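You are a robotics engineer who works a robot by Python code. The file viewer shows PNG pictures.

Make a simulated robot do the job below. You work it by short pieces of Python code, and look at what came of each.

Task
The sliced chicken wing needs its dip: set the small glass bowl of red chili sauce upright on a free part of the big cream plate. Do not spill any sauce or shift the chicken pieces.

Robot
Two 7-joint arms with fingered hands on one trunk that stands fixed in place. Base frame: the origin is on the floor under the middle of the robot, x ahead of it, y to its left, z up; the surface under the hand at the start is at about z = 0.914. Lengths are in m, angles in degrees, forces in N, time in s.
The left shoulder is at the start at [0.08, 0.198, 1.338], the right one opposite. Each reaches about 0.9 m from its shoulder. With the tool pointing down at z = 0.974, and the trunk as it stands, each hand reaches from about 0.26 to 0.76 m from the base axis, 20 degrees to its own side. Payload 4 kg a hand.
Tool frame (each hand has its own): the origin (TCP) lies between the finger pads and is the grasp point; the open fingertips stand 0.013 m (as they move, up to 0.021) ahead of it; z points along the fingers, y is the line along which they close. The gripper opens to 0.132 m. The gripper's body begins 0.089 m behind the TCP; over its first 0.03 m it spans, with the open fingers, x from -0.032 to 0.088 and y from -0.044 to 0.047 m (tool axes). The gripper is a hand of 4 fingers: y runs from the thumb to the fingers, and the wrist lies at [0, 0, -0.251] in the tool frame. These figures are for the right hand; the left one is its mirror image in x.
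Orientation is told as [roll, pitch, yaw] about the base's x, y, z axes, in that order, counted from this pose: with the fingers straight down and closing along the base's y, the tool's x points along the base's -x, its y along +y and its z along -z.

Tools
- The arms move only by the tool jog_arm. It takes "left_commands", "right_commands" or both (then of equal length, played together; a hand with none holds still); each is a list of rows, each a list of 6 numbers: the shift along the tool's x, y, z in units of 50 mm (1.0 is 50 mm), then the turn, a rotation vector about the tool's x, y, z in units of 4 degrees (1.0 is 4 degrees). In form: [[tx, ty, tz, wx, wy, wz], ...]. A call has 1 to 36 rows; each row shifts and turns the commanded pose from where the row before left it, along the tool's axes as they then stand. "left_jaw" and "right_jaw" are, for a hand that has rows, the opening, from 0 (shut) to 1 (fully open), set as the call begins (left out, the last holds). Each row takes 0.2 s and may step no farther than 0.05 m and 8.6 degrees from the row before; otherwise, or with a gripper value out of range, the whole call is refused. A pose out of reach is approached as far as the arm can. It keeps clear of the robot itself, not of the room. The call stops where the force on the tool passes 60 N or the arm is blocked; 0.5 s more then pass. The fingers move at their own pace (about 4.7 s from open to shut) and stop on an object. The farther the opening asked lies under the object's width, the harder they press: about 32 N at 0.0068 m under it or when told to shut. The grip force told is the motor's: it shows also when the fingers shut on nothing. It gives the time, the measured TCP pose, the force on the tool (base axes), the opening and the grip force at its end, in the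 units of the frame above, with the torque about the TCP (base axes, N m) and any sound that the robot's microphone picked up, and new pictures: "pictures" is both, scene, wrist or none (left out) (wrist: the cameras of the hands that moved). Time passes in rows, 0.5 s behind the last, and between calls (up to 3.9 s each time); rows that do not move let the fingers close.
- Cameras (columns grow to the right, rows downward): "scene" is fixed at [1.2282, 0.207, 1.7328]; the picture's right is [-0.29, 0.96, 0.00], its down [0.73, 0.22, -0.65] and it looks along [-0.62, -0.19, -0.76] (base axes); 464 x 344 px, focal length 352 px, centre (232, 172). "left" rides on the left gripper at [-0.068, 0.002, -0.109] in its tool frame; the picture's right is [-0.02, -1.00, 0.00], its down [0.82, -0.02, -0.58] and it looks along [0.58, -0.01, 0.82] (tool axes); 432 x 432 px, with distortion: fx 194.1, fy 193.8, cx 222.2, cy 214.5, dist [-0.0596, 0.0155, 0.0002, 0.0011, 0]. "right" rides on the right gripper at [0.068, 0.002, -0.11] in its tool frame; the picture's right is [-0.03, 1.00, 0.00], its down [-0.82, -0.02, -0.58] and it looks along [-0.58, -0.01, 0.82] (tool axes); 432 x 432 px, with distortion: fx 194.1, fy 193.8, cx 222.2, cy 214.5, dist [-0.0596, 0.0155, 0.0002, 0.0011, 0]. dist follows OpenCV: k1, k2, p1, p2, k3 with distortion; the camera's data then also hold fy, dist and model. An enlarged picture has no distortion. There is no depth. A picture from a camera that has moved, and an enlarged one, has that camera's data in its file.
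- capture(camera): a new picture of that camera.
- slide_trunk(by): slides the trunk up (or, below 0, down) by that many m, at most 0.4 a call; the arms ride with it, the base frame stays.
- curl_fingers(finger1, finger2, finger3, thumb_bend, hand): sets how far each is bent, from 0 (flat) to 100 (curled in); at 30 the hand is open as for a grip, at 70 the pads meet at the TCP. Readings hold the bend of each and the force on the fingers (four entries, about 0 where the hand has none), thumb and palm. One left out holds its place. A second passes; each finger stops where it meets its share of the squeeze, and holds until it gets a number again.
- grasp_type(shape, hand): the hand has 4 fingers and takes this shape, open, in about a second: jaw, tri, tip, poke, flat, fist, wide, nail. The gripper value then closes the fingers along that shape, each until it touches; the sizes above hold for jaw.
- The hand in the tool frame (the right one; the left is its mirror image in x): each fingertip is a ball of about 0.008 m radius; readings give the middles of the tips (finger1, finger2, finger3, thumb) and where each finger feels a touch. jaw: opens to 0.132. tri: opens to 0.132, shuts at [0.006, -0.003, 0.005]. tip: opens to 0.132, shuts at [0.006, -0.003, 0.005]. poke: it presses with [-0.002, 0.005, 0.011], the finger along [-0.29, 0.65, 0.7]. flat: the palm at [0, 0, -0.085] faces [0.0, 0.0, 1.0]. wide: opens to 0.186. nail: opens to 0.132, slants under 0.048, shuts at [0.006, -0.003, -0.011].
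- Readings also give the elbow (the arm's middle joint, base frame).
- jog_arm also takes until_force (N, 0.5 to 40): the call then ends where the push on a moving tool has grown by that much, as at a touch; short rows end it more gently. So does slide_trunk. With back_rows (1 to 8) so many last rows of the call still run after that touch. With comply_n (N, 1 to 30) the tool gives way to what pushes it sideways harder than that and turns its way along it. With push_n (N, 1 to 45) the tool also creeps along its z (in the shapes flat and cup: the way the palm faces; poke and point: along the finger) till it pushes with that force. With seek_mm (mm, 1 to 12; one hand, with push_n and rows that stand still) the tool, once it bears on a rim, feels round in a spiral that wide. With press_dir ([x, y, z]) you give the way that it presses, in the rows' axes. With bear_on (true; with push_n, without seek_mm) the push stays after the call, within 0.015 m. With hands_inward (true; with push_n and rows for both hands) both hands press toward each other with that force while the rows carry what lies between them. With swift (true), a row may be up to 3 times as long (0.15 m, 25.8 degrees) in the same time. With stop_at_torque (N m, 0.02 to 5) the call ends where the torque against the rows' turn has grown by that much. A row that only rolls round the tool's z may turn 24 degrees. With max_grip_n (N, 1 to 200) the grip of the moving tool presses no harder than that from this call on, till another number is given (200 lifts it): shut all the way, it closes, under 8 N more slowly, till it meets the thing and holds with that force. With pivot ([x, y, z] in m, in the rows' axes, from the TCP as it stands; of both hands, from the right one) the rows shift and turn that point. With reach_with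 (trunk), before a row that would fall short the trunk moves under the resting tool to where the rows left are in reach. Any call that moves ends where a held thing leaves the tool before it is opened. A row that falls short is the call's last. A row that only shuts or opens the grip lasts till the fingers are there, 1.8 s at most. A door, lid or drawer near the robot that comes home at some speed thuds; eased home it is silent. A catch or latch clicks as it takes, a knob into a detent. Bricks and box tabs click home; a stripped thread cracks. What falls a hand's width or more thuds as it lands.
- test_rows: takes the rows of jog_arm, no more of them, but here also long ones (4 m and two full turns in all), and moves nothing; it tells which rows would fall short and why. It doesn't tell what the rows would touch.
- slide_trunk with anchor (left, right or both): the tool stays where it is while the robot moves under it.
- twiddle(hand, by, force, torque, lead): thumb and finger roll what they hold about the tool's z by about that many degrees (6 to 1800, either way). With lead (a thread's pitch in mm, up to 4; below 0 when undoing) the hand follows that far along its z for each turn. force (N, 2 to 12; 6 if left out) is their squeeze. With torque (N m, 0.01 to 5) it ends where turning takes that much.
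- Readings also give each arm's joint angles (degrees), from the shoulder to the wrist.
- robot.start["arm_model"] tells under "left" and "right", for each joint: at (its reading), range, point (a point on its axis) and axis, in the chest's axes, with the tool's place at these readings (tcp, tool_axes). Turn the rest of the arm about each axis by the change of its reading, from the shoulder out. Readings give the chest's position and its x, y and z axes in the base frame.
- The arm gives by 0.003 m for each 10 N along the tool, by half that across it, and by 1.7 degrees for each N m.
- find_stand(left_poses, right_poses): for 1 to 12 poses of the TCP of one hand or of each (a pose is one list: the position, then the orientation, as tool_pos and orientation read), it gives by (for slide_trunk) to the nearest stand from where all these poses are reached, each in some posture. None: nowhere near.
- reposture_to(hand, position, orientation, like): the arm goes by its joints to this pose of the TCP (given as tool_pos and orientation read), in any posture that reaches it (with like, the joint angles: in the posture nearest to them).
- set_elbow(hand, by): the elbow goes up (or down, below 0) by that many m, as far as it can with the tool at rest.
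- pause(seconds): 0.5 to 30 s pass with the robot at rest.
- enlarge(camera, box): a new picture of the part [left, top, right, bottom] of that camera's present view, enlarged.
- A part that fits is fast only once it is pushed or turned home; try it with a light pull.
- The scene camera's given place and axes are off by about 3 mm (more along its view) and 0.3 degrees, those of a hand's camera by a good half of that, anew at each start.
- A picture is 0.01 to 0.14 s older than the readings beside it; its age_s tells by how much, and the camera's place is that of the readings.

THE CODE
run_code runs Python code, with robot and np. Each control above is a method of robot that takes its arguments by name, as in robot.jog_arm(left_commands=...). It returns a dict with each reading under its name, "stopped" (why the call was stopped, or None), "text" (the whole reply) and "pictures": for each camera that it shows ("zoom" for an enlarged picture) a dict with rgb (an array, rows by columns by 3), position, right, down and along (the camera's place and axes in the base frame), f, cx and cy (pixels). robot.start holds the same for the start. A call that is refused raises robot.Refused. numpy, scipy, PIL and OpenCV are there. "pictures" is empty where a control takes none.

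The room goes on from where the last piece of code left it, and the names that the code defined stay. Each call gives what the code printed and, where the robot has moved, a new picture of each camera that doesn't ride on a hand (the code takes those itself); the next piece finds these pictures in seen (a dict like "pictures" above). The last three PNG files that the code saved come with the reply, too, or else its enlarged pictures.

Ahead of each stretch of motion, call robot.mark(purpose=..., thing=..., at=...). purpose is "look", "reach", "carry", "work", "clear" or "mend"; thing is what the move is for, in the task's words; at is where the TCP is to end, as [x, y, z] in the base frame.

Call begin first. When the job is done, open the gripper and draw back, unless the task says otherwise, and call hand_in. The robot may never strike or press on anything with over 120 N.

Request:
begin()

```text
The code runs in /workdir/runs/start0.
clock: 0.0
left_tool_pos: [0.5816, 0.2486, 1.1511]
left_orientation: [0.1, 0.0, 0.0]
left_ft_force: [-0.3, 0.5, -0.2]
left_ft_torque: [-0.02, 0.0, 0.0]
left_gripper_width: 0.1319
left_grip_force: 0.1
left_shape: jaw
left_bend: [30.0, 30.0, 30.0, 30.0]
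left_finger forces: [0.0, 0.0, 0.0, 0.1, 0.0, 0.0]
left_fingertips: [[-0.0177, 0.0738, 0.0054], [0.0177, 0.0749, 0.0054], [0.0179, -0.0744, 0.0051], [-0.017, -0.0736, 0.0049]]
left_joint angles: [5.8, 27.4, 88.3, 2.0, 72.0, -161.6, 156.2]
left_elbow: [0.2882, 0.2183, 1.2977]
right_tool_pos: [0.5714, -0.2587, 1.1508]
right_orientation: [0.0, 0.0, 0.0]
right_ft_force: [0.6, -0.1, 0.2]
right_ft_torque: [-0.03, -0.02, -0.01]
right_gripper_width: 0.1321
right_grip_force: 0.2
right_shape: jaw
right_bend: [30.0, 30.0, 30.0, 30.0]
right_finger forces: [0.1, 0.1, 0.0, 0.1, 0.1, 0.0]
right_fingertips: [[0.0175, 0.075, 0.0049], [-0.0181, 0.0737, 0.005], [-0.0176, -0.0741, 0.0044], [0.0182, -0.0732, 0.0054]]
right_joint angles: [7.1, 24.6, 91.5, 2.2, 105.7, 164.0, 8.6]
right_elbow: [0.2837, -0.2244, 1.294]
trunk travel left (down, up): [-0.748, 0.092]
chest position: [0.004, -0.0004, 1.3379]
chest axes: [[1.0, 0.0, -0.0031], [0.0, 1.0, 0.0], [0.0031, 0.0, 1.0]]
at 0 s; pictures: scene
```

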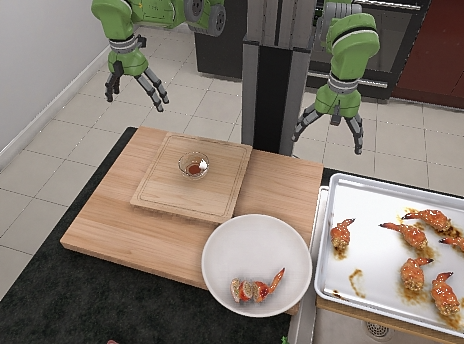

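```python
from PIL import Image
import json
s=robot.start
print(s.keys())
print({k:v for k,v in s['pictures']['scene'].items() if k!='rgb'})
z1=robot.enlarge(camera='scene',box=[160,135,230,195])
print({k:v for k,v in z1['pictures']['zoom'].items() if k!='rgb'}, z1['pictures']['zoom']['rgb'].shape)
z2=robot.enlarge(camera='scene',box=[185,200,330,330])
z3=robot.enlarge(camera='scene',box=[40,100,340,340])
for n,z in (('a',z1),('b',z2),('c',z3)):
    Image.fromarray(z['pictures']['zoom']['rgb']).save(n+'.png')
print(s['arm_model'])
```

```text
dict_keys(['stopped', 'text', 'clock', 'left_tool_pos', 'left_orientation', 'left_ft_force', 'left_ft_torque', 'left_gripper_width', 'left_grip_force', 'left_shape', 'left_bend', 'left_finger forces', 'left_fingertips', 'left_joint angles', 'left_elbow', 'right_tool_pos', 'right_orientation', 'right_ft_force', 'right_ft_torque', 'right_gripper_width', 'right_grip_force', 'right_shape', 'right_bend', 'right_finger forces', 'right_fingertips', 'right_joint angles', 'right_elbow', 'trunk travel left (down, up)', 'chest position', 'chest axes', 'pictures', 'arm_model'])
{'position': array([1.2282, 0.207 , 1.7328]), 'right': array([-0.2882,  0.9576,  0.    ]), 'down': array([ 0.7264,  0.2187, -0.6515]), 'along': array([-0.6239, -0.1878, -0.7586]), 'f': 351.8, 'cx': 232.0, 'cy': 172.0, 'age_s': 0.084}
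{'position': array([1.2282, 0.207 , 1.7328]), 'right': array([-0.2882,  0.9576,  0.    ]), 'down': array([ 0.7264,  0.2187, -0.6515]), 'along': array([-0.6239, -0.1878, -0.7586]), 'f': 2017.2, 'cx': 444.1, 'cy': 212.1, 'age_s': 0.084} (344, 464, 3)
{'left': {'at': [5.83, 27.4, 88.27, 2.0, 71.98, -161.58, 156.15], 'range': [[-107.0, 107.0], [-66.0, 124.0], [-26.0, 95.0], [2.0, 147.0], [-164.0, 164.0], [-164.0, 164.0], [-172.0, 172.0]], 'point': [[0.0755, 0.1976, 0.1004], [0.0758, 0.1976, 0.0004], [0.1532, 0.2054, -0.1485], [0.2879, 0.2192, -0.0428], [0.3905, 0.2297, -0.0291], [0.573, 0.2484, 0.0678], [0.5735, 0.2485, -0.0022]], 'axis': [[-0.0031, 0.0, 1.0], [0.1016, -0.9948, 0.0004], [0.1016, -0.9948, 0.0004], [0.1016, -0.9948, 0.0004], [-0.8796, -0.09, -0.4671], [-0.7954, -0.3502, 0.4946], [-0.0066, -0.0011, 1.0]], 'slides': [False, False, False, False, False, False, False], 'tcp': [0.5747, 0.2487, -0.1835], 'tool_axes': [[-1.0, 0.0005, -0.0066], [0.0005, 1.0, 0.0011], [0.0066, 0.0011, -1.0]]}, 'right': {'at': [7.12, 24.59, 91.46, 2.15, 105.7, 164.02, 8.57], 'range': [[-107.0, 107.0], [-66.0, 124.0], [-26.0, 95.0], [2.0, 147.0], [-164.0, 164.0], [-164.0, 164.0], [-172.0, 172.0]], 'point': [[0.0755, -0.1975, 0.1004], [0.0758, -0.1975, 0.0004], [0.1457, -0.2061, -0.1521], [0.2794, -0.2229, -0.0456], [0.3816, -0.2357, -0.0308], [0.5627, -0.2583, 0.0678], [0.5631, -0.2583, -0.0022]], 'axis': [[0.0031, 0.0, -1.0], [-0.124, -0.9923, -0.0003], [-0.124, -0.9923, -0.0003], [-0.124, -0.9923, -0.0003], [0.873, -0.1092, 0.4754], [0.859, 0.129, -0.4955], [0.0054, 0.0001, -1.0]], 'slides': [False, False, False, False, False, False, False], 'tcp': [0.5641, -0.2583, -0.1835], 'tool_axes': [[-1.0, 0.0, -0.0054], [0.0, 1.0, 0.0001], [0.0054, 0.0001, -1.0]]}}
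at 0 s; pictures: a.png, b.png, c.png
```

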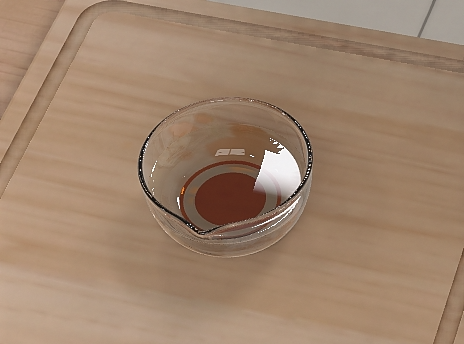

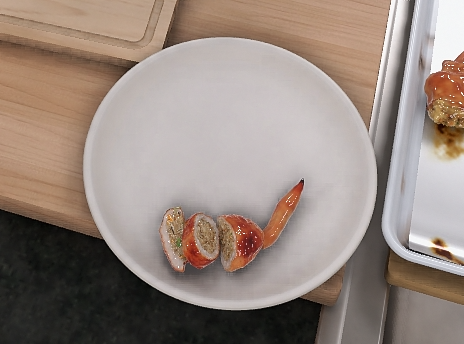

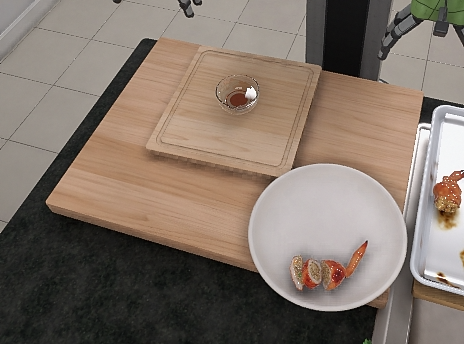

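```python
cl=robot.capture(camera='left')['pictures']['left']
cr=robot.capture(camera='right')['pictures']['right']
cs=robot.capture(camera='scene')['pictures']['scene']
for n,c in (('l',cl),('r',cr)):
    print({k:v for k,v in c.items() if k!='rgb'})
    Image.fromarray(c['rgb']).resize((864,864),Image.LANCZOS).save(n+'.png')
```

```text
{'position': array([0.6508, 0.2484, 1.2607]), 'right': array([ 2.410e-02, -9.997e-01, -1.000e-04]), 'down': array([-0.8169, -0.0198,  0.5765]), 'along': array([-0.5763, -0.0137, -0.817 ]), 'f': 194.1, 'cx': 222.2, 'cy': 214.5, 'fy': 193.8, 'dist': array([-0.0596,  0.0155,  0.0002,  0.0011,  0.    ]), 'model': 'radial', 'age_s': 0.055}
{'position': array([ 0.503 , -0.2558,  1.2599]), 'right': array([2.520e-02, 9.997e-01, 1.000e-04]), 'down': array([ 0.8166, -0.0206,  0.5767]), 'along': array([ 0.5765, -0.0144, -0.8169]), 'f': 194.1, 'cx': 222.2, 'cy': 214.5, 'fy': 193.8, 'dist': array([-0.0596,  0.0155,  0.0002,  0.0011,  0.    ]), 'model': 'radial', 'age_s': 0.046}
at 0 s; pictures: l.png, r.png
```

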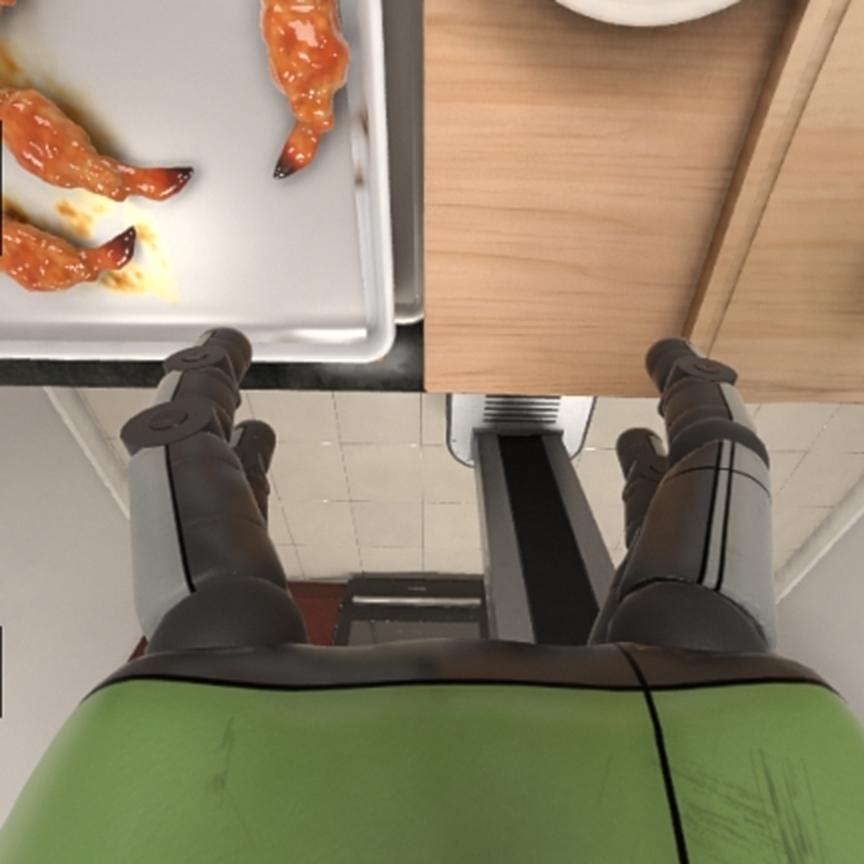

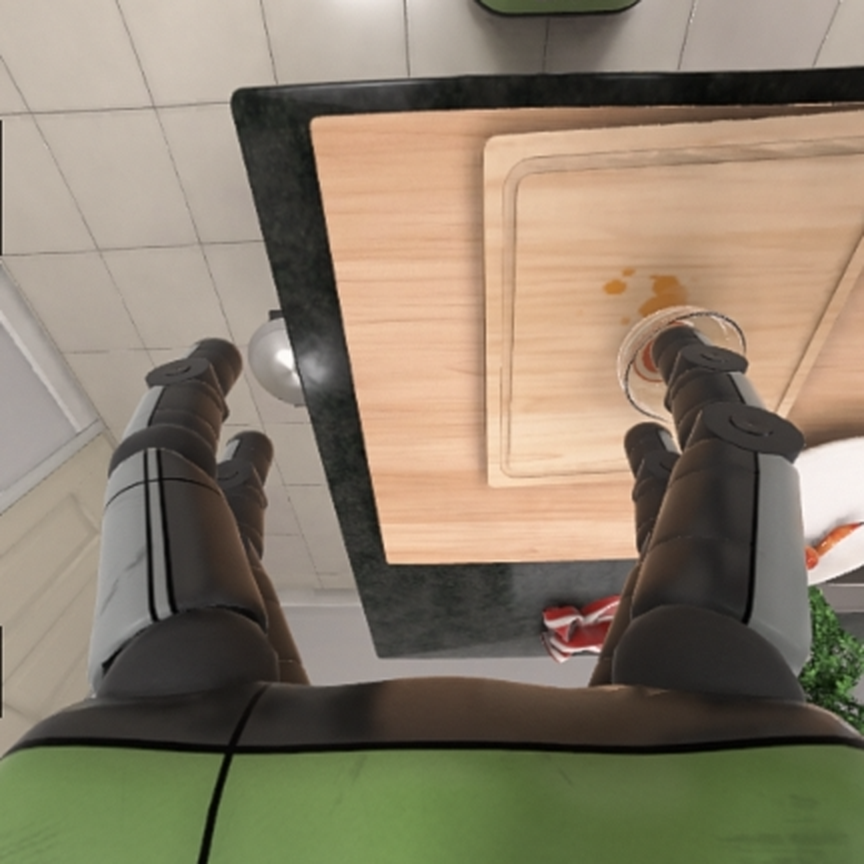

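```python
import cv2
def ray(c,u,v):
    if 'dist' in c and c.get('dist') is not None:
        K=np.array([[c['f'],0,c['cx']],[0,c.get('fy',c['f']),c['cy']],[0,0,1.]])
        x,y=cv2.undistortPointsIter(np.array([[[u,v]]],float),K,np.array(c['dist'],float),None,None,(3,100,1e-9))[0,0]
    else:
        x,y=(u-c['cx'])/c['f'],(v-c['cy'])/c['f']
    d=np.array(c['right'])*x+np.array(c['down'])*y+np.array(c['along'])
    return np.array(c['position'],float),d/np.linalg.norm(d)
def onz(c,u,v,z):
    o,d=ray(c,u,v); return o+d*(z-o[2])/d[2]
def proj(c,P):
    P=np.atleast_2d(P)-np.array(c['position'])
    X=P@np.array(c['right']);Y=P@np.array(c['down']);Z=P@np.array(c['along'])
    x,y=X/Z,Y/Z
    if 'dist' in c and c.get('dist') is not None:
        k1,k2,p1,p2,k3=c['dist'];r2=x*x+y*y;k=1+k1*r2+k2*r2**2+k3*r2**3
        x,y=x*k+2*p1*x*y+p2*(r2+2*x*x),y*k+p1*(r2+2*y*y)+2*p2*x*y
    return np.c_[x*c['f']+c['cx'],y*c.get('fy',c['f'])+c['cy']]
def tri(*rs):
    A=np.zeros((3,3));b=np.zeros(3)
    for o,d in rs:
        M=np.eye(3)-np.outer(d,d);A+=M;b+=M@o
    p=np.linalg.solve(A,b)
    return p,[np.linalg.norm(np.cross(p-o,d)) for o,d in rs]
def save(c,n,k=2):
    im=Image.fromarray(c['rgb']);im.resize((im.width*k,im.height*k),Image.LANCZOS).save(n+'.png')
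zr=robot.enlarge(camera='right',box=[295,130,395,230])['pictures']['zoom']
zr2=robot.enlarge(camera='right',box=[140,40,432,332])['pictures']['zoom']
zs=robot.enlarge(camera='scene',box=[115,120,275,240])['pictures']['zoom']
save(zr,'a');save(zr2,'b');save(zs,'c')
print({k:v for k,v in zr.items() if k!='rgb'})
```

```text
{'position': array([ 0.503 , -0.2558,  1.2599]), 'right': array([2.520e-02, 9.997e-01, 1.000e-04]), 'down': array([ 0.8166, -0.0206,  0.5767]), 'along': array([ 0.5765, -0.0144, -0.8169]), 'f': 782.2, 'cx': -295.7, 'cy': 361.9, 'age_s': 0.046}
at 0 s; pictures: a.png, b.png, c.png
```

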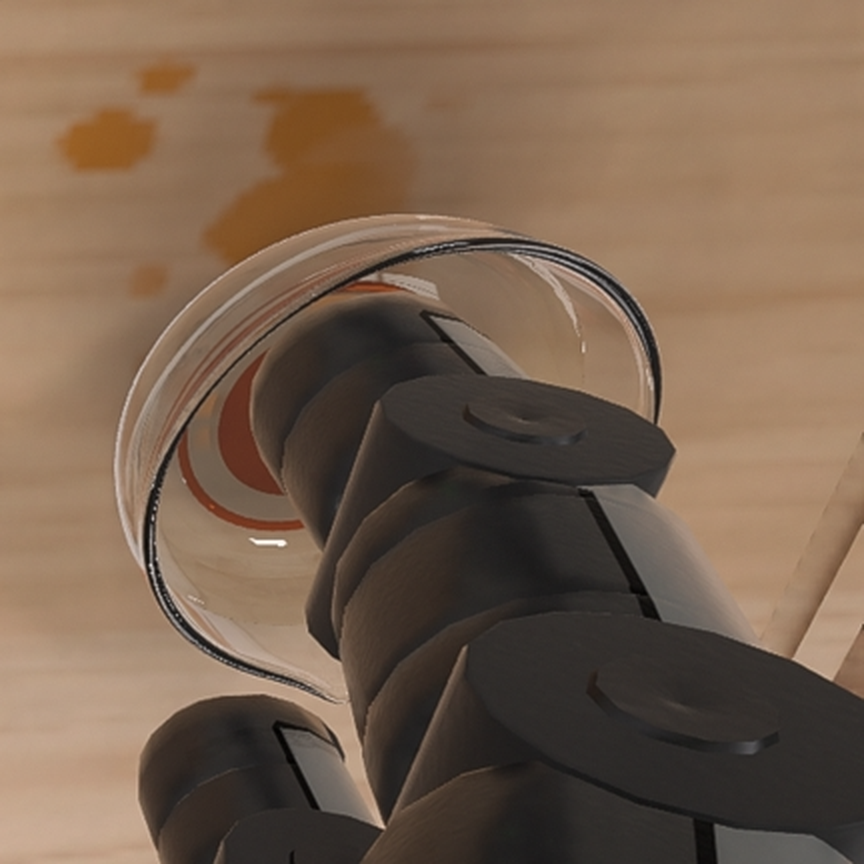

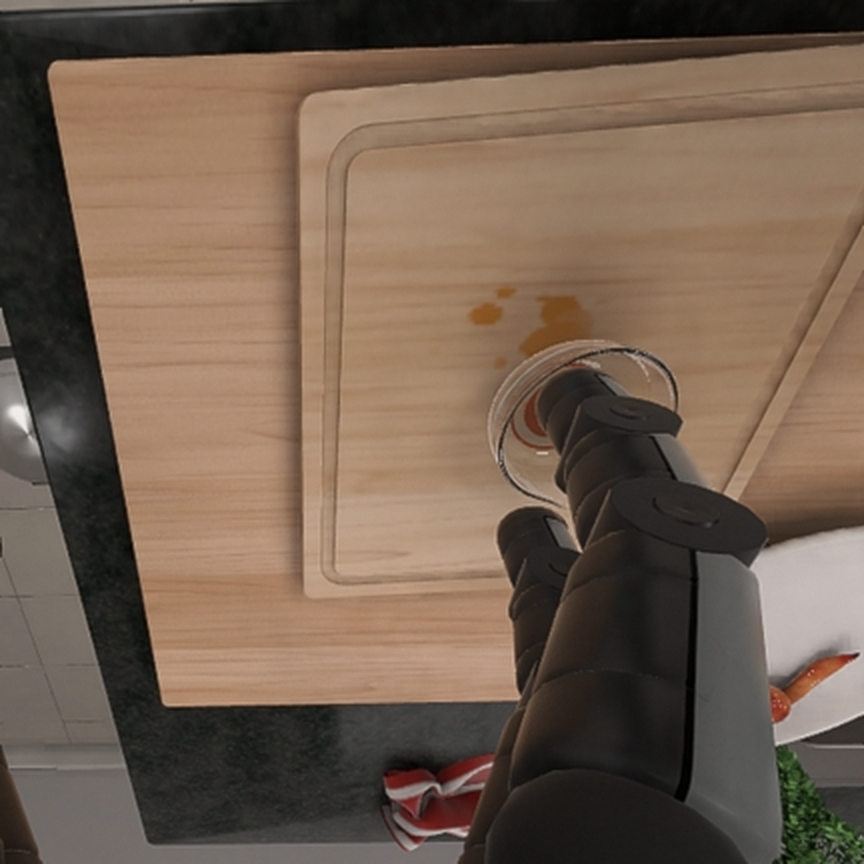

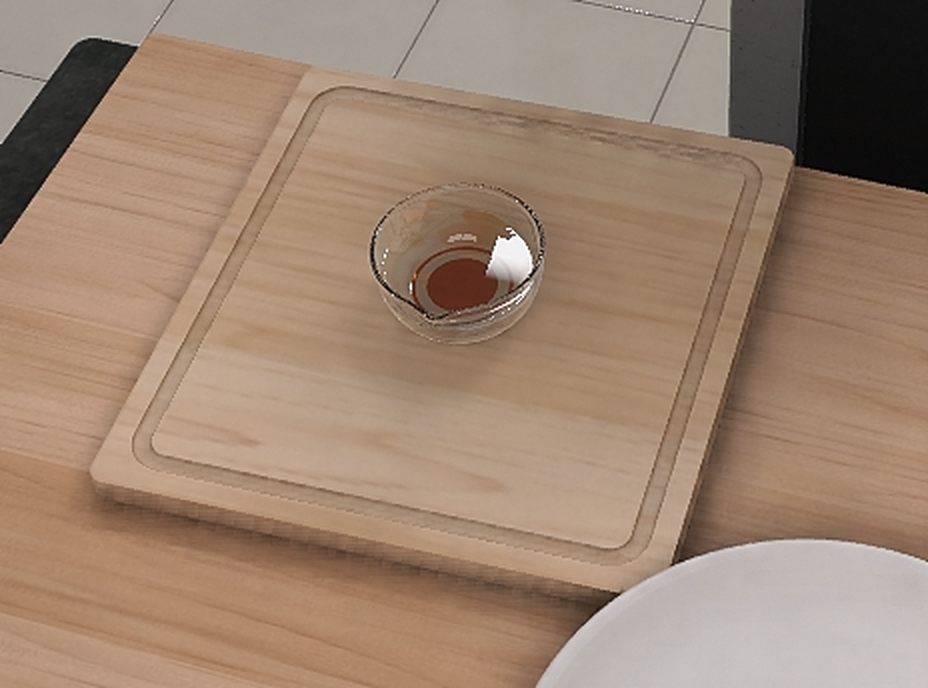

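```python
def r2(c,u,v,k=2): return ray(c,u/k,v/k)
print('small far corner',tri(r2(zs,89,477),r2(zr2,304,598)))
print('groove far',tri(r2(zs,153,451),r2(zr2,338,577)))
print('groove near',tri(r2(zs,329,101),r2(zr2,353,156)))
print('small near corner',tri(r2(zs,309,66),r2(zr2,299,93)))
print('big near corner',tri(r2(zs,153,34),r2(zr2,48,61)))
print('big far corner',tri(r2(z3['pictures']['zoom'],46,204,1),r2(zr2,163,706)))
za=z1['pictures']['zoom']; zb=z2['pictures']['zoom']
print('spout',tri(r2(za,204,236,1),r2(zr,342,700)))
print('wing tip',tri(r2(zb,303,180,1),r2(zr2,859,655)))
save(za,'a',3);save(zb,'b',3)
```

```text
small far corner (array([ 0.7828177 , -0.21548681,  0.96713258]), [np.float64(0.0029991146009895266), np.float64(0.0029991146009897057)])
groove far (array([ 0.76169358, -0.19251659,  0.96865555]), [np.float64(0.0027022182676154777), np.float64(0.0027022182676155007)])
groove near (array([ 0.51316686, -0.20662592,  0.96332058]), [np.float64(0.0006894448411850549), np.float64(0.0006894448411849923)])
small near corner (array([ 0.4890025 , -0.2307361 ,  0.96096268]), [np.float64(0.000604251780279882), np.float64(0.0006042517802797407)])
big near corner (array([ 0.47340401, -0.3404098 ,  0.94347523]), [np.float64(0.0024150564818373405), np.float64(0.002415056481837338)])
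big far corner (array([ 0.93070071, -0.336723  ,  0.95045547]), [np.float64(0.004545933697498314), np.float64(0.004545933697498364)])
spout (array([ 0.67930019, -0.07691679,  1.00775078]), [np.float64(0.0011420496818641717), np.float64(0.0011420496818640281)])
wing tip (array([0.8492528 , 0.21851457, 0.97518011]), [np.float64(0.00013659087529265465), np.float64(0.00013659087529256157)])
at 0 s; pictures: a.png, b.png
```

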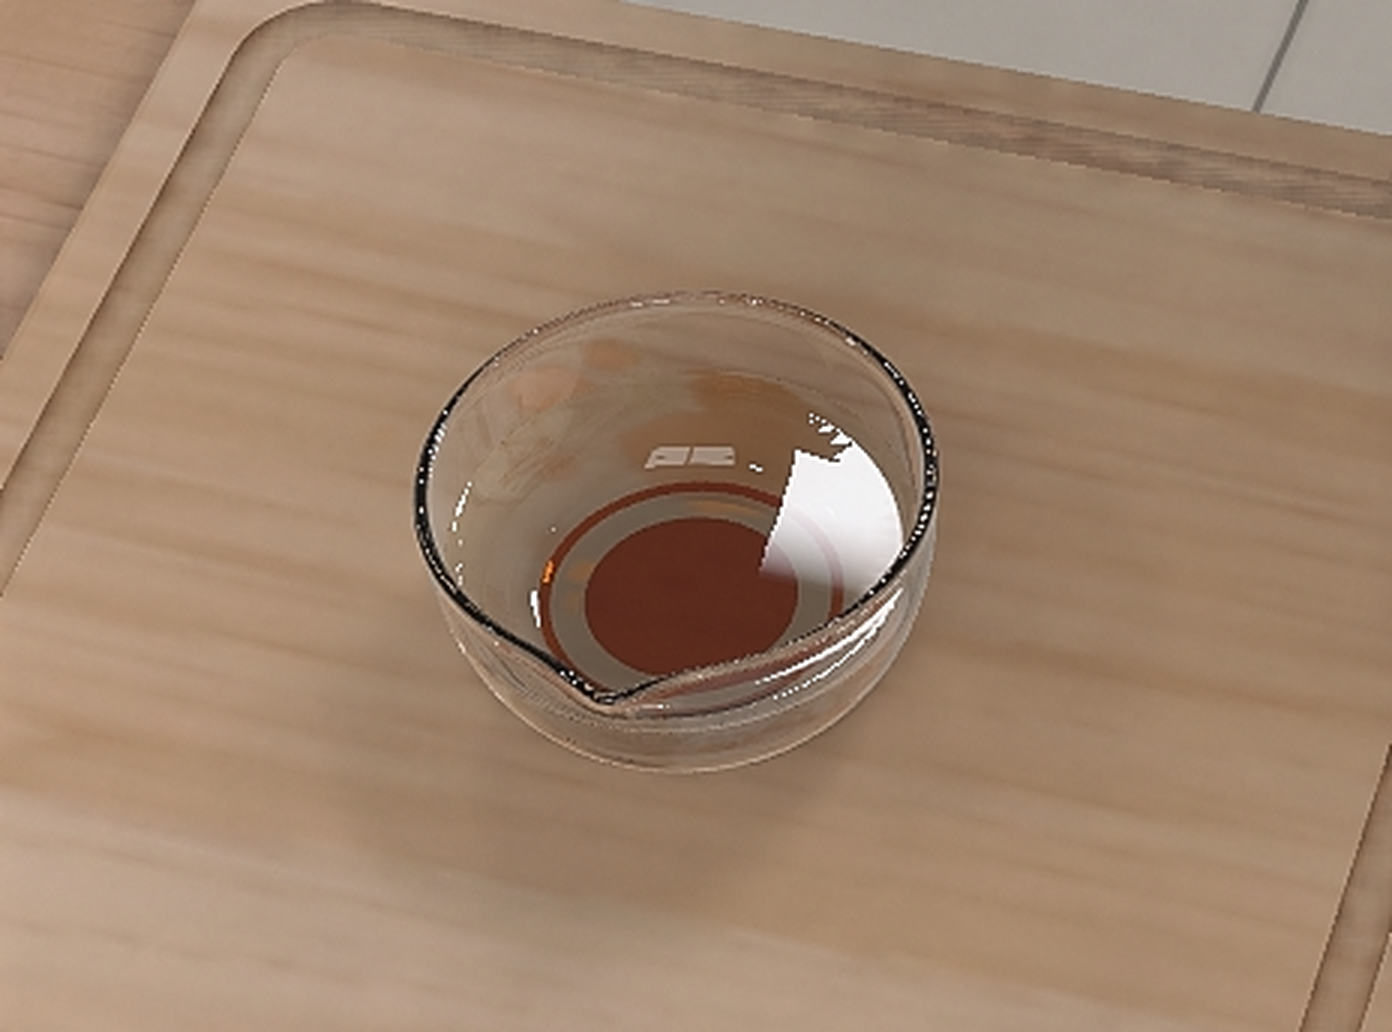

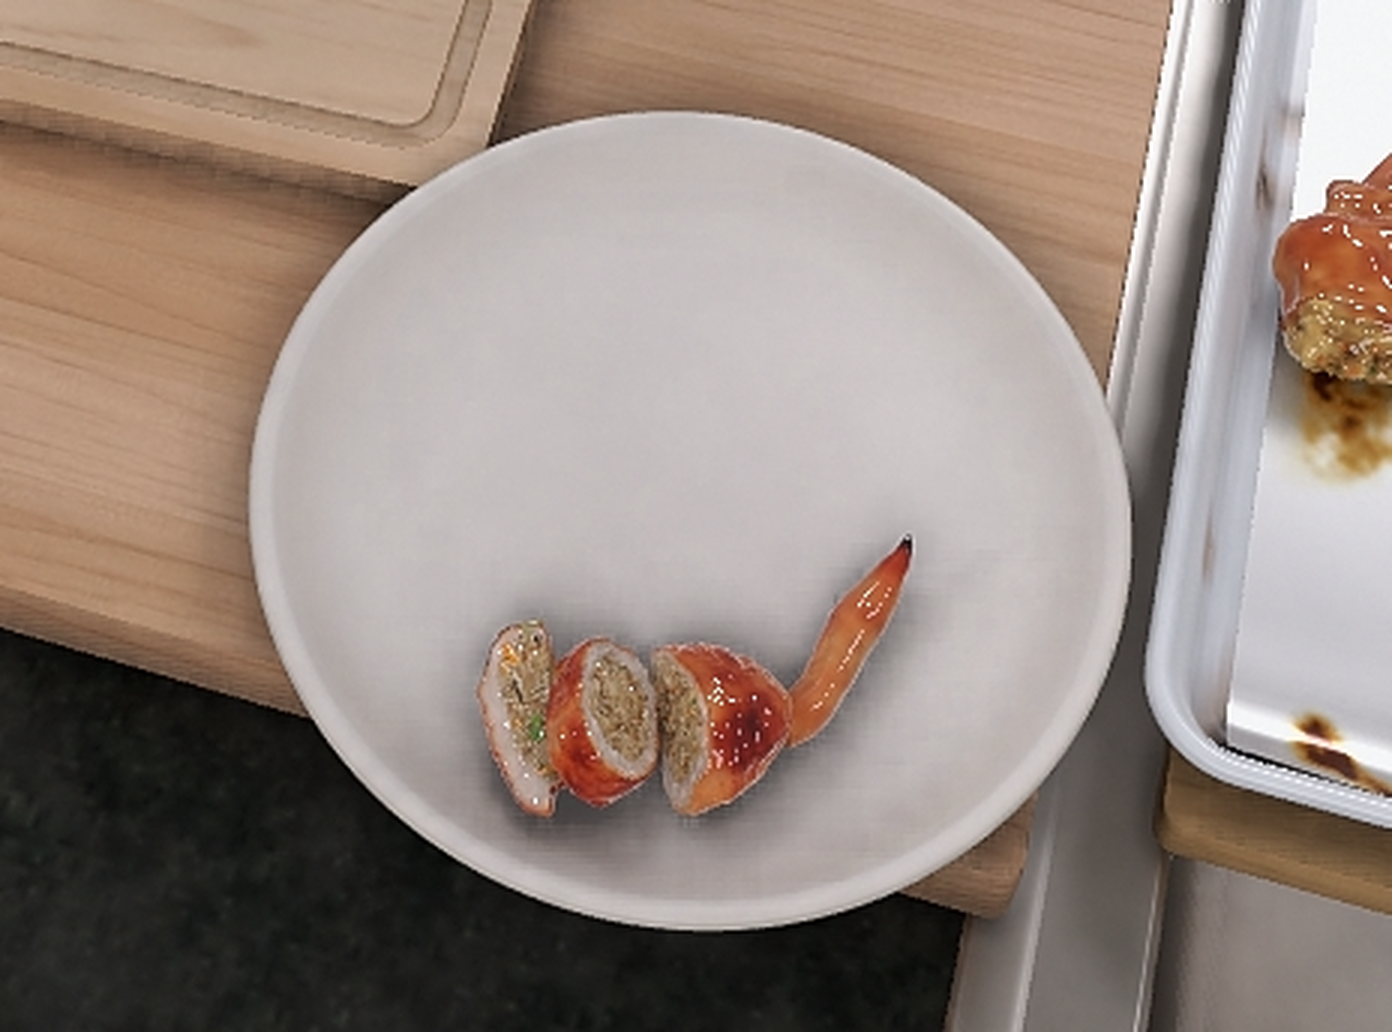

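```python
from scipy.optimize import least_squares
def fitcirc(obs,x0):
    def res(x):
        o=[]
        for c,k,pts in obs:
            for u,v in pts:
                p=onz(c,u/k,v/k,x[2]);o.append(np.hypot(p[0]-x[0],p[1]-x[1])-x[3])
        return o
    r=least_squares(res,x0);return r.x,np.round(np.array(r.fun)*1000,1)
bo=[(za,3,[(421,500),(432,440),(480,375),(560,320),(690,296),(800,315),(880,365),(925,440),(932,490),(915,555),(865,610),(440,580),(480,620)]),
(zr,2,[(150,540),(158,480),(200,400),(260,335),(340,280),(420,250),(500,243),(570,260),(630,310),(655,380),(165,600),(220,655)])]
print(fitcirc(bo,[.63,-.07,1.0,.04]))
po=[(zb,3,[(249,500),(270,400),(330,275),(415,187),(540,127),(680,111),(820,135),(950,200),(1050,300),(1110,410),(1132,540),(1105,670),(1035,790),(905,888),(720,931),(540,900),(400,822),(307,715),(262,600)]),
(cl,2,[(556,0),(590,17),(640,26),(700,17),(740,0)]),(zr2,2,[(765,548),(810,533),(860,528),(780,745),(820,738),(860,722)])]
print(fitcirc(po,[.83,.15,.98,.13]))
zl=robot.enlarge(camera='left',box=[260,0,432,120])['pictures']['zoom']
zr3=robot.enlarge(camera='right',box=[350,200,432,300])['pictures']['zoom']
save(zl,'a');save(zr3,'b')
for z in (.964,.967,.97,.975): print(z,onz(za,692/3,600/3,z),onz(za,585/3,600/3,z),onz(za,540/3,600/3,z))
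```

```text
(array([ 0.63157759, -0.08360188,  1.00777455,  0.04171038]), array([-1.1, -0.6, -0.4,  0.7,  0.4,  0.2, -0.2, -0.4,  0. ,  0.7,  0.2,
       -0.5, -1. ,  0.5,  0.4, -0. , -0.1,  0.2,  0.2, -0.1, -0.4, -0.6,
       -0. ,  0.8,  1. ]))
(array([0.84956374, 0.1534648 , 0.98041246, 0.13055015]), array([-1.4, -3.8, -3.6, -2.3, -2.6, -3.8, -4.1, -4. , -4.3, -3.5, -3. ,
       -3.2, -1.9, -0.8, -0.2,  0. ,  0.8,  0.5, -1.1,  1.7,  2.8,  3.8,
        4.3,  4.3,  5.1,  5.5,  1. , -1. ,  7.6,  7.1]))
0.964 [ 0.61926185 -0.08886162  0.964     ] [ 0.62445285 -0.10610973  0.964     ] [ 0.62663598 -0.1133636   0.964     ]
0.967 [ 0.62163804 -0.08770712  0.967     ] [ 0.62680879 -0.10488791  0.967     ] [ 0.6289834  -0.11211348  0.967     ]
0.97 [ 0.62401423 -0.08655261  0.97      ] [ 0.62916472 -0.1036661   0.97      ] [ 0.63133081 -0.11086336  0.97      ]
0.975 [ 0.62797455 -0.08462843  0.975     ] [ 0.63309127 -0.10162975  0.975     ] [ 0.63524317 -0.10877983  0.975     ]
at 0 s; pictures: a.png, b.png
```

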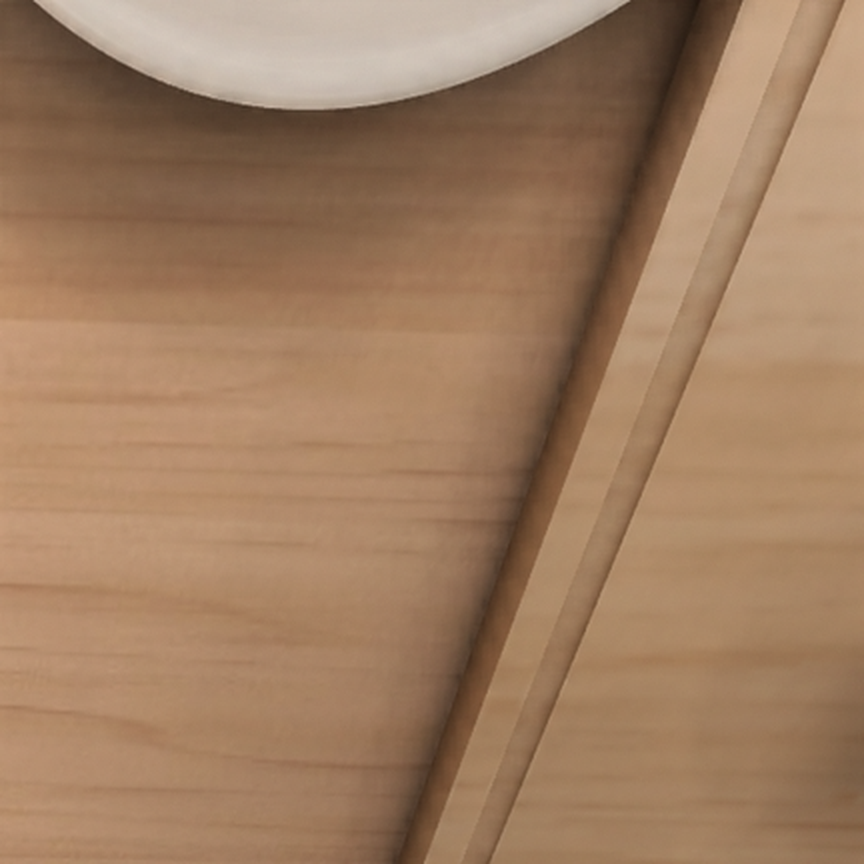

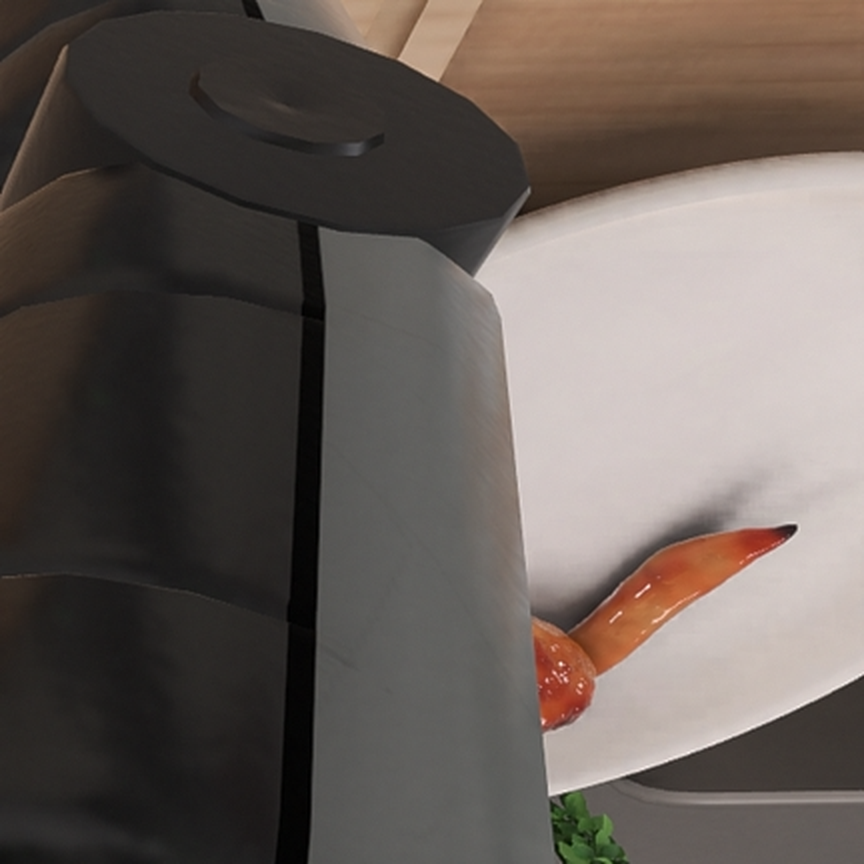

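```python
for z in (.955,.975):
    print(z,[np.round(onz(zb,u/3,v/3,z)[:2],3).tolist() for u,v in [(478,690),(530,620),(600,640),(690,642),(785,685),(850,600),(908,537),(540,815),(690,815)]])
print(fitcirc([po[0]],[.83,.15,.978,.13])[0] if False else '')
for z in (.97,.975,.98,.985):
    P=np.array([onz(zb,u/3,v/3,z)[:2] for u,v in po[0][2]])
    r=least_squares(lambda x:np.hypot(*(P-x[:2]).T)-x[2],[.85,.15,.13]);print(z,r.x,np.abs(r.fun).max())
from scipy.spatial.transform import Rotation as Rot
R0=np.diag([-1.,1,-1])
def Rof(o): return Rot.from_euler('xyz',o,degrees=True).as_matrix()@R0
print(Rof([0,-30,0])[:,2])
for p in (0,-10,-15,-20,-25,-30,-35,-40):
    r=robot.find_stand(left_poses=[[.632,-.084,.992,0,p,0],[.82,.14,.98,0,p,0],[.82,.14,1.05,0,p,0]])
    print(p,r['text'])
```

```text
0.955 [[0.92, 0.11], [0.895, 0.118], [0.895, 0.139], [0.888, 0.164], [0.893, 0.194], [0.863, 0.206], [0.838, 0.218], [0.949, 0.137], [0.937, 0.177]]
0.975 [[0.928, 0.112], [0.904, 0.12], [0.904, 0.141], [0.897, 0.165], [0.902, 0.194], [0.872, 0.206], [0.848, 0.218], [0.956, 0.138], [0.945, 0.177]]

0.97 [0.84638278 0.15234452 0.13005581] 0.002153568593637356
0.975 [0.84888552 0.15270278 0.12920332] 0.002139452377289436
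0.98 [0.85138825 0.15306103 0.12835083] 0.0021253361553207617
0.985 [0.85389099 0.15341929 0.12749834] 0.002111219929185393
[ 0.5        0.        -0.8660254]
0 by: None
-10 by: None
-15 by: None
-20 by: None
-25 by: None
-30 by: None
-35 by: -0.1
-40 by: -0.1
at 0 s; pictures: scene
```

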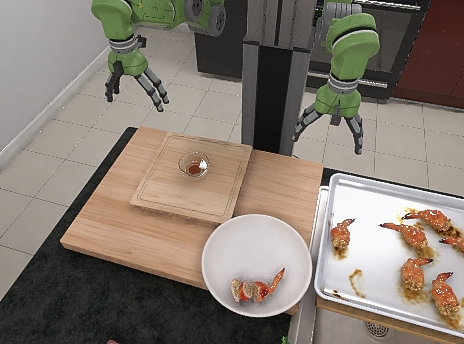

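```python
AM=s['arm_model']
def fk(q,side='left',chest=None,axes=None,pts=False):
    m=AM[side];chest=np.array(s['chest position']) if chest is None else chest
    A=np.array(s['chest axes']).T if axes is None else axes
    T=np.eye(4);P=[]
    for i in range(7):
        a=np.array(m['axis'][i]);a/=np.linalg.norm(a);p=np.array(m['point'][i])
        P.append(A@(T[:3,:3]@p+T[:3,3])+chest)
        R=Rot.from_rotvec(a*np.radians(q[i]-m['at'][i])).as_matrix()
        M=np.eye(4);M[:3,:3]=R;M[:3,3]=p-R@p;T=T@M
    pos=A@(T[:3,:3]@np.array(m['tcp'])+T[:3,3])+chest
    R=A@T[:3,:3]@np.array(m['tool_axes']).T
    return (pos,R,P) if pts else (pos,R)
print(fk(s['left_joint angles']))
def ik(p,R,q0,side='left',dz=0):
    rg=np.array(AM[side]['range']);ch=np.array(s['chest position'])+[0,0,dz]
    def res(q):
        pp,RR=fk(q,side,ch);return np.r_[(pp-p)*1000,np.degrees(Rot.from_matrix(RR@R.T).as_rotvec())*3,(q-q0)*0.005]
    r=least_squares(res,np.clip(q0,rg[:,0]+.01,rg[:,1]-.01),bounds=(rg[:,0],rg[:,1]))
    return r.x,np.linalg.norm(r.fun[:3]),np.linalg.norm(r.fun[3:6])/3
q0=np.array(s['left_joint angles'])
for p in (-15,-20,-25,-30,-35,-40,-45):
    out=[]
    for pose in ([.632,-.084,.992,0,p,0],[.632,-.084,.992,0,p,-20],[.81,.145,.98,0,p,0],[.82,.145,.98,0,p,0],[.81,.145,1.03,0,p,0]):
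        out.append(robot.find_stand(left_poses=[pose])['text'])
    print(p,out)
```

```text
(array([0.57815398, 0.24803307, 1.15284012]), array([[-1.00001886e+00,  4.89459956e-04,  3.93106649e-03],
       [ 4.86600109e-04,  9.99999985e-01,  1.11956933e-03],
       [-3.93107182e-03,  1.11818307e-03, -1.00001884e+00]]))
-15 ['by: -0.1', 'by: -0.1', 'by: None', 'by: None', 'by: None']
-20 ['by: -0.1', 'by: -0.1', 'by: None', 'by: None', 'by: None']
-25 ['by: -0.1', 'by: -0.1', 'by: None', 'by: None', 'by: None']
-30 ['by: -0.1', 'by: 0.0', 'by: -0.1', 'by: None', 'by: -0.1']
-35 ['by: 0.0', 'by: 0.0', 'by: -0.1', 'by: -0.1', 'by: -0.1']
-40 ['by: 0.0', 'by: 0.0', 'by: -0.1', 'by: -0.1', 'by: -0.1']
-45 ['by: 0.0', 'by: 0.0', 'by: -0.2', 'by: -0.1', 'by: -0.1']
at 0 s; pictures: scene
```

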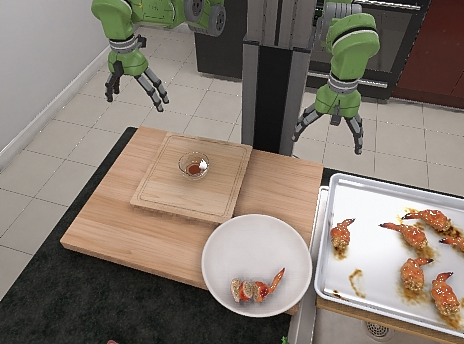

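```python
np.set_printoptions(precision=4,suppress=True,linewidth=160)
for dz in (0,-.05,-.1,-.15,-.2):
  for p in (-30,-35,-40,-45):
    q1,e1,a1=ik(np.array([.632,-.084,.992]),Rof([0,p,-10]),q0,dz=dz)
    q2,e2,a2=ik(np.array([.82,.145,.98]),Rof([0,p,0]),q1,dz=dz)
    q=q2;xm=None
    for x in np.arange(.78,.92,.005):
        q,e,a=ik(np.array([x,.145,.98]),Rof([0,p,0]),q,dz=dz)
        if e<.3 and a<.1: xm=x
    print(dz,p,np.round(q1),round(e1,1),np.round(q2),round(e2,1),round(a2,1),xm)
```

```text
0 -30 [-31.   9.  66.  31.  17. -93. 139.] 0.0 [ -5.  57.  17.  17.  17. -71. 115.] 0.0 0.0 0.8350000000000001
0 -35 [-32.   3.  67.  35.  13. -87. 138.] 0.0 [ -5.  46.  27.  19.  15. -68. 115.] 0.0 0.0 0.8500000000000001
0 -40 [-33.  -1.  68.  39.   8. -81. 137.] 0.0 [ -5.  38.  34.  22.  13. -63. 114.] 0.0 0.0 0.8650000000000001
0 -45 [-34.  -6.  68.  43.   3. -75. 137.] 0.0 [ -5.  32.  38.  25.  11. -58. 112.] 0.0 0.0 0.8750000000000001
-0.05 -30 [ -31.   11.   69.   32.   21. -101.  141.] 0.0 [ -5.  55.  24.  18.  20. -79. 118.] 0.0 0.0 0.8400000000000001
-0.05 -35 [-32.   5.  71.  36.  16. -95. 139.] 0.0 [ -5.  45.  33.  21.  18. -76. 117.] 0.0 0.0 0.8600000000000001
-0.05 -40 [-33.   0.  71.  41.  11. -90. 138.] 0.0 [ -5.  38.  39.  24.  16. -72. 116.] 0.0 0.0 0.8750000000000001
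-0.05 -45 [-34.  -4.  71.  45.   7. -84. 137.] 0.0 [ -5.  31.  43.  27.  14. -66. 114.] 0.0 0.0 0.8850000000000001
-0.1 -30 [ -31.   15.   71.   31.   24. -108.  143.] 0.0 [ -5.  57.  28.  18.  23. -86. 120.] 0.0 0.0 0.8450000000000001
-0.1 -35 [ -32.    9.   73.   36.   20. -103.  141.] 0.0 [ -5.  47.  37.  21.  21. -83. 119.] 0.0 0.0 0.8650000000000001
-0.1 -40 [-33.   4.  74.  41.  15. -97. 140.] 0.0 [ -5.  40.  42.  25.  19. -79. 118.] 0.0 0.0 0.8800000000000001
-0.1 -45 [-34.  -1.  74.  45.  10. -91. 138.] 0.0 [ -5.  33.  46.  28.  16. -74. 116.] 0.0 0.0 0.8950000000000001
-0.15 -30 [ -31.   20.   73.   29.   28. -115.  146.] 0.0 [ -5.  61.  29.  18.  25. -93. 122.] 0.0 0.0 0.8500000000000001
-0.15 -35 [ -32.   14.   75.   34.   23. -110.  144.] 0.0 [ -5.  51.  38.  21.  23. -89. 121.] 0.0 0.0 0.8650000000000001
-0.15 -40 [ -33.    8.   76.   39.   19. -105.  142.] 0.0 [ -5.  43.  44.  24.  21. -85. 120.] 0.0 0.0 0.8850000000000001
-0.15 -45 [-34.   3.  77.  45.  14. -99. 140.] 0.0 [ -5.  36.  48.  28.  19. -80. 118.] 0.0 0.0 0.9000000000000001
-0.2 -30 [ -31.   27.   73.   27.   32. -122.  149.] 0.0 [ -5.  67.  27.  17.  27. -98. 124.] 0.0 0.0 0.8450000000000001
-0.2 -35 [ -32.   21.   76.   32.   27. -117.  146.] 0.0 [ -5.  57.  37.  20.  26. -95. 123.] 0.0 0.0 0.8650000000000001
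-0.2 -40 [ -33.   15.   78.   37.   22. -112.  144.] 0.0 [ -5.  48.  44.  23.  24. -91. 122.] 0.0 0.0 0.8850000000000001
-0.2 -45 [ -34.    9.   79.   42.   17. -106.  141.] 0.0 [ -5.  41.  49.  27.  21. -86. 120.] 0.0 0.0 0.9000000000000001
at 0 s; pictures: none, as the robot has not moved
```

```python
B=np.array([.6316,-.0836])
sil=[(za,3,[(445,625),(470,675),(520,727),(590,760),(680,773),(770,760),(850,718),(900,660),(928,590)]),(zr,2,[(125,540),(114,470),(130,400),(180,320),(250,255),(330,222),(400,213),(470,220)])]
for z in np.arange(.96,1.012,.004):
    o=[]
    for c,k,pts in sil:
        o.append(np.round([1000*np.linalg.norm(onz(c,u/k,v/k,z)[:2]-B) for u,v in pts],1))
    print(round(z,3),*o)
```

```text
0.96 [44.7 38.1 30.8 24.6 21.1 22.6 27.6 34.  42.3] [43.6 34.7 28.3 24.6 26.7 30.  34.6 41.1]
0.964 [43.2 37.5 31.5 26.8 24.3 25.6 29.3 34.2 41.2] [42.8 35.1 30.  27.1 28.9 31.3 34.8 40.3]
0.968 [42.  37.2 32.6 29.1 27.6 28.6 31.2 34.7 40.4] [42.1 35.7 31.7 29.6 31.2 32.8 35.3 39.7]
0.972 [41.  37.2 34.  31.7 30.9 31.8 33.4 35.5 39.8] [41.6 36.6 33.6 32.1 33.5 34.3 36.  39.3]
0.976 [40.3 37.5 35.6 34.4 34.2 34.9 35.7 36.7 39.5] [41.3 37.6 35.5 34.7 35.8 36.1 36.9 39.2]
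0.98 [39.9 38.2 37.5 37.2 37.5 38.1 38.2 38.1 39.6] [41.3 38.7 37.6 37.2 38.2 37.9 37.9 39.3]
0.984 [39.8 39.2 39.6 40.1 40.8 41.3 40.9 39.8 40. ] [41.5 40.1 39.7 39.7 40.6 39.8 39.2 39.6]
0.988 [40.  40.4 41.9 43.1 44.1 44.6 43.6 41.7 40.6] [41.8 41.5 41.8 42.2 43.  41.8 40.6 40.1]
0.992 [40.6 41.9 44.3 46.1 47.4 47.8 46.4 43.8 41.6] [42.4 43.1 44.  44.8 45.5 43.9 42.1 40.9]
0.996 [41.4 43.6 46.9 49.1 50.7 51.1 49.3 46.1 42.8] [43.2 44.9 46.3 47.3 47.9 46.  43.8 41.8]
1.0 [42.5 45.5 49.5 52.2 54.  54.3 52.3 48.4 44.3] [44.2 46.7 48.6 49.8 50.4 48.2 45.5 42.9]
1.004 [43.9 47.6 52.2 55.3 57.3 57.6 55.2 50.9 46. ] [45.4 48.6 50.9 52.4 52.8 50.4 47.4 44.2]
1.008 [45.5 49.9 55.  58.5 60.7 60.9 58.3 53.5 47.8] [46.7 50.6 53.3 54.9 55.3 52.7 49.4 45.7]
1.012 [47.3 52.3 57.9 61.7 64.  64.2 61.3 56.2 49.9] [48.2 52.7 55.7 57.4 57.8 55.  51.4 47.3]
at 0 s; pictures: none, as the robot has not moved
```

```python
def rows_from(p,R,poses):
    out=[]
    for pn,Rn in poses:
        out.append(np.r_[R.T@(np.array(pn)-p)/.05,np.degrees(Rot.from_matrix(R.T@Rn).as_rotvec())/4].tolist());p,R=np.array(pn),Rn
    return out
P0=np.array(s['left_tool_pos']);RS=Rof(s['left_orientation'])
for p in (-28,-30,-32,-35):
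  for x in (.815,.83):
    wp=[([.60,-.084,1.07],Rof([0,p,0])),([.636,-.084,.995],Rof([0,p,0])),([.64,-.08,1.05],Rof([0,p,0])),([x,.147,1.04],Rof([0,p,5])),([x,.147,.98],Rof([0,p,5]))]
    print(p,x,robot.test_rows(left_commands=rows_from(P0,RS,wp))['text'])
```

```text
-28 0.815 every row is in reach
left fingertips at the last pose, as now bent (base frame): [[0.826, 0.222, 0.985], [0.794, 0.219, 0.968], [0.807, 0.072, 0.968], [0.839, 0.075, 0.985]]
-28 0.83 every row is in reach
left fingertips at the last pose, as now bent (base frame): [[0.841, 0.222, 0.985], [0.809, 0.219, 0.968], [0.822, 0.072, 0.968], [0.854, 0.075, 0.985]]
-30 0.815 every row is in reach
left fingertips at the last pose, as now bent (base frame): [[0.826, 0.222, 0.985], [0.795, 0.219, 0.967], [0.807, 0.072, 0.968], [0.838, 0.075, 0.986]]
-30 0.83 every row is in reach
left fingertips at the last pose, as now bent (base frame): [[0.841, 0.222, 0.985], [0.81, 0.219, 0.967], [0.822, 0.072, 0.967], [0.853, 0.075, 0.986]]
-32 0.815 every row is in reach
left fingertips at the last pose, as now bent (base frame): [[0.825, 0.222, 0.986], [0.795, 0.219, 0.967], [0.808, 0.072, 0.967], [0.838, 0.075, 0.986]]
-32 0.83 every row is in reach
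left fingertips at the last pose, as now bent (base frame): [[0.84, 0.222, 0.986], [0.81, 0.219, 0.967], [0.823, 0.072, 0.967], [0.853, 0.075, 0.986]]
-35 0.815 every row is in reach
left fingertips at the last pose, as now bent (base frame): [[0.825, 0.222, 0.987], [0.796, 0.219, 0.966], [0.808, 0.072, 0.967], [0.838, 0.075, 0.987]]
-35 0.83 every row is in reach
left fingertips at the last pose, as now bent (base frame): [[0.84, 0.222, 0.987], [0.811, 0.219, 0.966], [0.824, 0.072, 0.967], [0.853, 0.075, 0.987]]
at 0 s; pictures: scene
```

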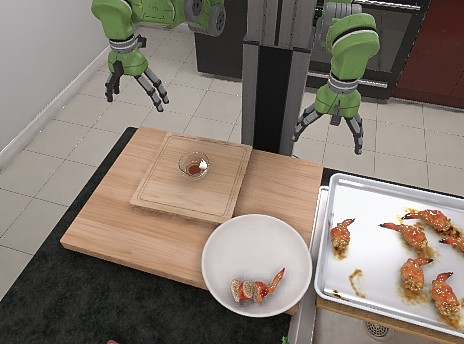

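```python
for p in (-22,-25,-28):
  for x in (.82,.83,.84):
    wp=[([.60,-.084,1.07],Rof([0,p,0])),([.636,-.084,.995],Rof([0,p,0])),([.64,-.08,1.05],Rof([0,p,0])),([x,.147,1.04],Rof([0,p,5])),([x,.147,.98],Rof([0,p,5]))]
    print(p,x,robot.test_rows(left_commands=rows_from(P0,RS,wp))['text'].split('\n')[0])
from scipy.spatial.transform import Slerp
def ease(n):
    t=np.arange(1,n+1)/n;return t*t*(3-2*t)
def bez(C,t):
    C=[np.array(c,float) for c in C]
    while len(C)>1: C=[a*(1-t)+b*t for a,b in zip(C[:-1],C[1:])]
    return C[0]
def path(C,Ra,Rb,n):
    sl=Slerp([0,1],Rot.from_matrix([Ra,Rb]))
    return [(bez(C,t),sl(min(t,1)).as_matrix()) for t in ease(n)]
RG=Rof([0,-28,0])
G=np.array([.6355,-.0836,.996])
PRE=G-RG[:,2]*.075
print(PRE)
wp=path([P0,[.575,-.03,1.135],PRE],RS,RG,14)
rows=rows_from(P0,RS,wp)
print(np.array(rows))
print(robot.test_rows(left_commands=rows)['text'])
q=q0
for pp,RR in wp:
    q,e,a=ik(pp,RR,q);print(np.round(q),round(e,1))
```

```text
-22 0.82 left hand would fall short: row 4, 5 (row 4: the arm is stretched; short by 0.009 m and 0.0 degrees; the last pose is in reach with the trunk moved by -0.1 m; with reach_with the robot looks for a place from which the rows are in reach)
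-22 0.83 left hand would fall short: row 4, 5 (row 4: the arm is stretched; short by 0.026 m and 0.0 degrees; no clear posture reaches the last pose from here; it does with the tool turned by [3.0, -30.0, 0.0] degrees about the base axes; with reach_with the robot looks for a place from which the rows are in reach)
-22 0.84 left hand would fall short: row 4, 5 (row 4: the arm is stretched; short by 0.041 m and 1.0 degrees; no clear posture reaches the last pose from here; it does with the tool turned by [3.0, -30.0, 0.0] degrees about the base axes; with reach_with the robot looks for a place from which the rows are in reach)
-25 0.82 every row is in reach
-25 0.83 left hand would fall short: row 4, 5 (row 4: the arm is stretched; short by 0.005 m and 0.0 degrees; the last pose is in reach with the trunk moved by -0.1 m; with reach_with the robot looks for a place from which the rows are in reach)
-25 0.84 left hand would fall short: row 4, 5 (row 4: the arm is stretched; short by 0.021 m and 0.0 degrees; no clear posture reaches the last pose from here; it does with the tool turned by [3.0, -30.0, 0.0] degrees about the base axes; with reach_with the robot looks for a place from which the rows are in reach)
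-28 0.82 every row is in reach
-28 0.83 every row is in reach
-28 0.84 left hand would fall short: row 5 (row 5: the arm is stretched; short by 0.051 m and 0.0 degrees; the last pose is in reach with the trunk moved by -0.1 m; with reach_with the robot looks for a place from which the rows are in reach)
[ 0.6003 -0.0836  1.0622]
[[ 0.0037 -0.1615  0.0093  0.0004 -0.102  -0.0001]
 [ 0.0092 -0.4421  0.0287  0.001  -0.2857 -0.0002]
 [ 0.011  -0.6497  0.0513  0.0015 -0.4388 -0.0004]
 [ 0.0096 -0.7795  0.0788  0.002  -0.5612 -0.0005]
 [ 0.0063 -0.8342  0.1106  0.0023 -0.6531 -0.0006]
 [ 0.003  -0.8227  0.145   0.0025 -0.7143 -0.0006]
 [ 0.0017 -0.7582  0.1785  0.0026 -0.7449 -0.0007]
 [ 0.0032 -0.6562  0.2068  0.0026 -0.7449 -0.0007]
 [ 0.0075 -0.5335  0.2251  0.0025 -0.7143 -0.0006]
 [ 0.0132 -0.4058  0.2287  0.0023 -0.6531 -0.0006]
 [ 0.0181 -0.2861  0.2138  0.002  -0.5612 -0.0005]
 [ 0.0198 -0.1834  0.1781  0.0015 -0.4388 -0.0004]
 [ 0.0161 -0.1004  0.1211  0.001  -0.2857 -0.0002]
 [ 0.0066 -0.0322  0.0442  0.0004 -0.102  -0.0001]]
every row is in reach
left fingertips at the last pose, as now bent (base frame): [[0.617, -0.01, 1.067], [0.585, -0.01, 1.05], [0.585, -0.158, 1.05], [0.617, -0.158, 1.067]]
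[   5.   27.   87.    3.   71. -161.  156.] 0.0
[   2.   25.   89.    5.   70. -160.  158.] 0.0
[  -1.   21.   91.    8.   68. -158.  160.] 0.0
[  -6.   18.   91.   12.   65. -155.  161.] 0.0
[ -11.   15.   90.   16.   61. -151.  163.] 0.0
[ -16.   13.   88.   21.   55. -146.  164.] 0.0
[ -21.   12.   85.   26.   50. -141.  164.] 0.0
[ -25.   12.   81.   30.   44. -136.  163.] 0.0
[ -29.   12.   77.   32.   38. -131.  162.] 0.0
[ -31.   12.   74.   35.   33. -126.  161.] 0.0
[ -33.   12.   71.   36.   28. -121.  160.] 0.0
[ -34.   11.   69.   38.   25. -118.  159.] 0.0
[ -35.   11.   68.   39.   23. -116.  159.] 0.0
[ -35.   11.   68.   39.   22. -115.  159.] 0.0
at 0 s; pictures: scene
```

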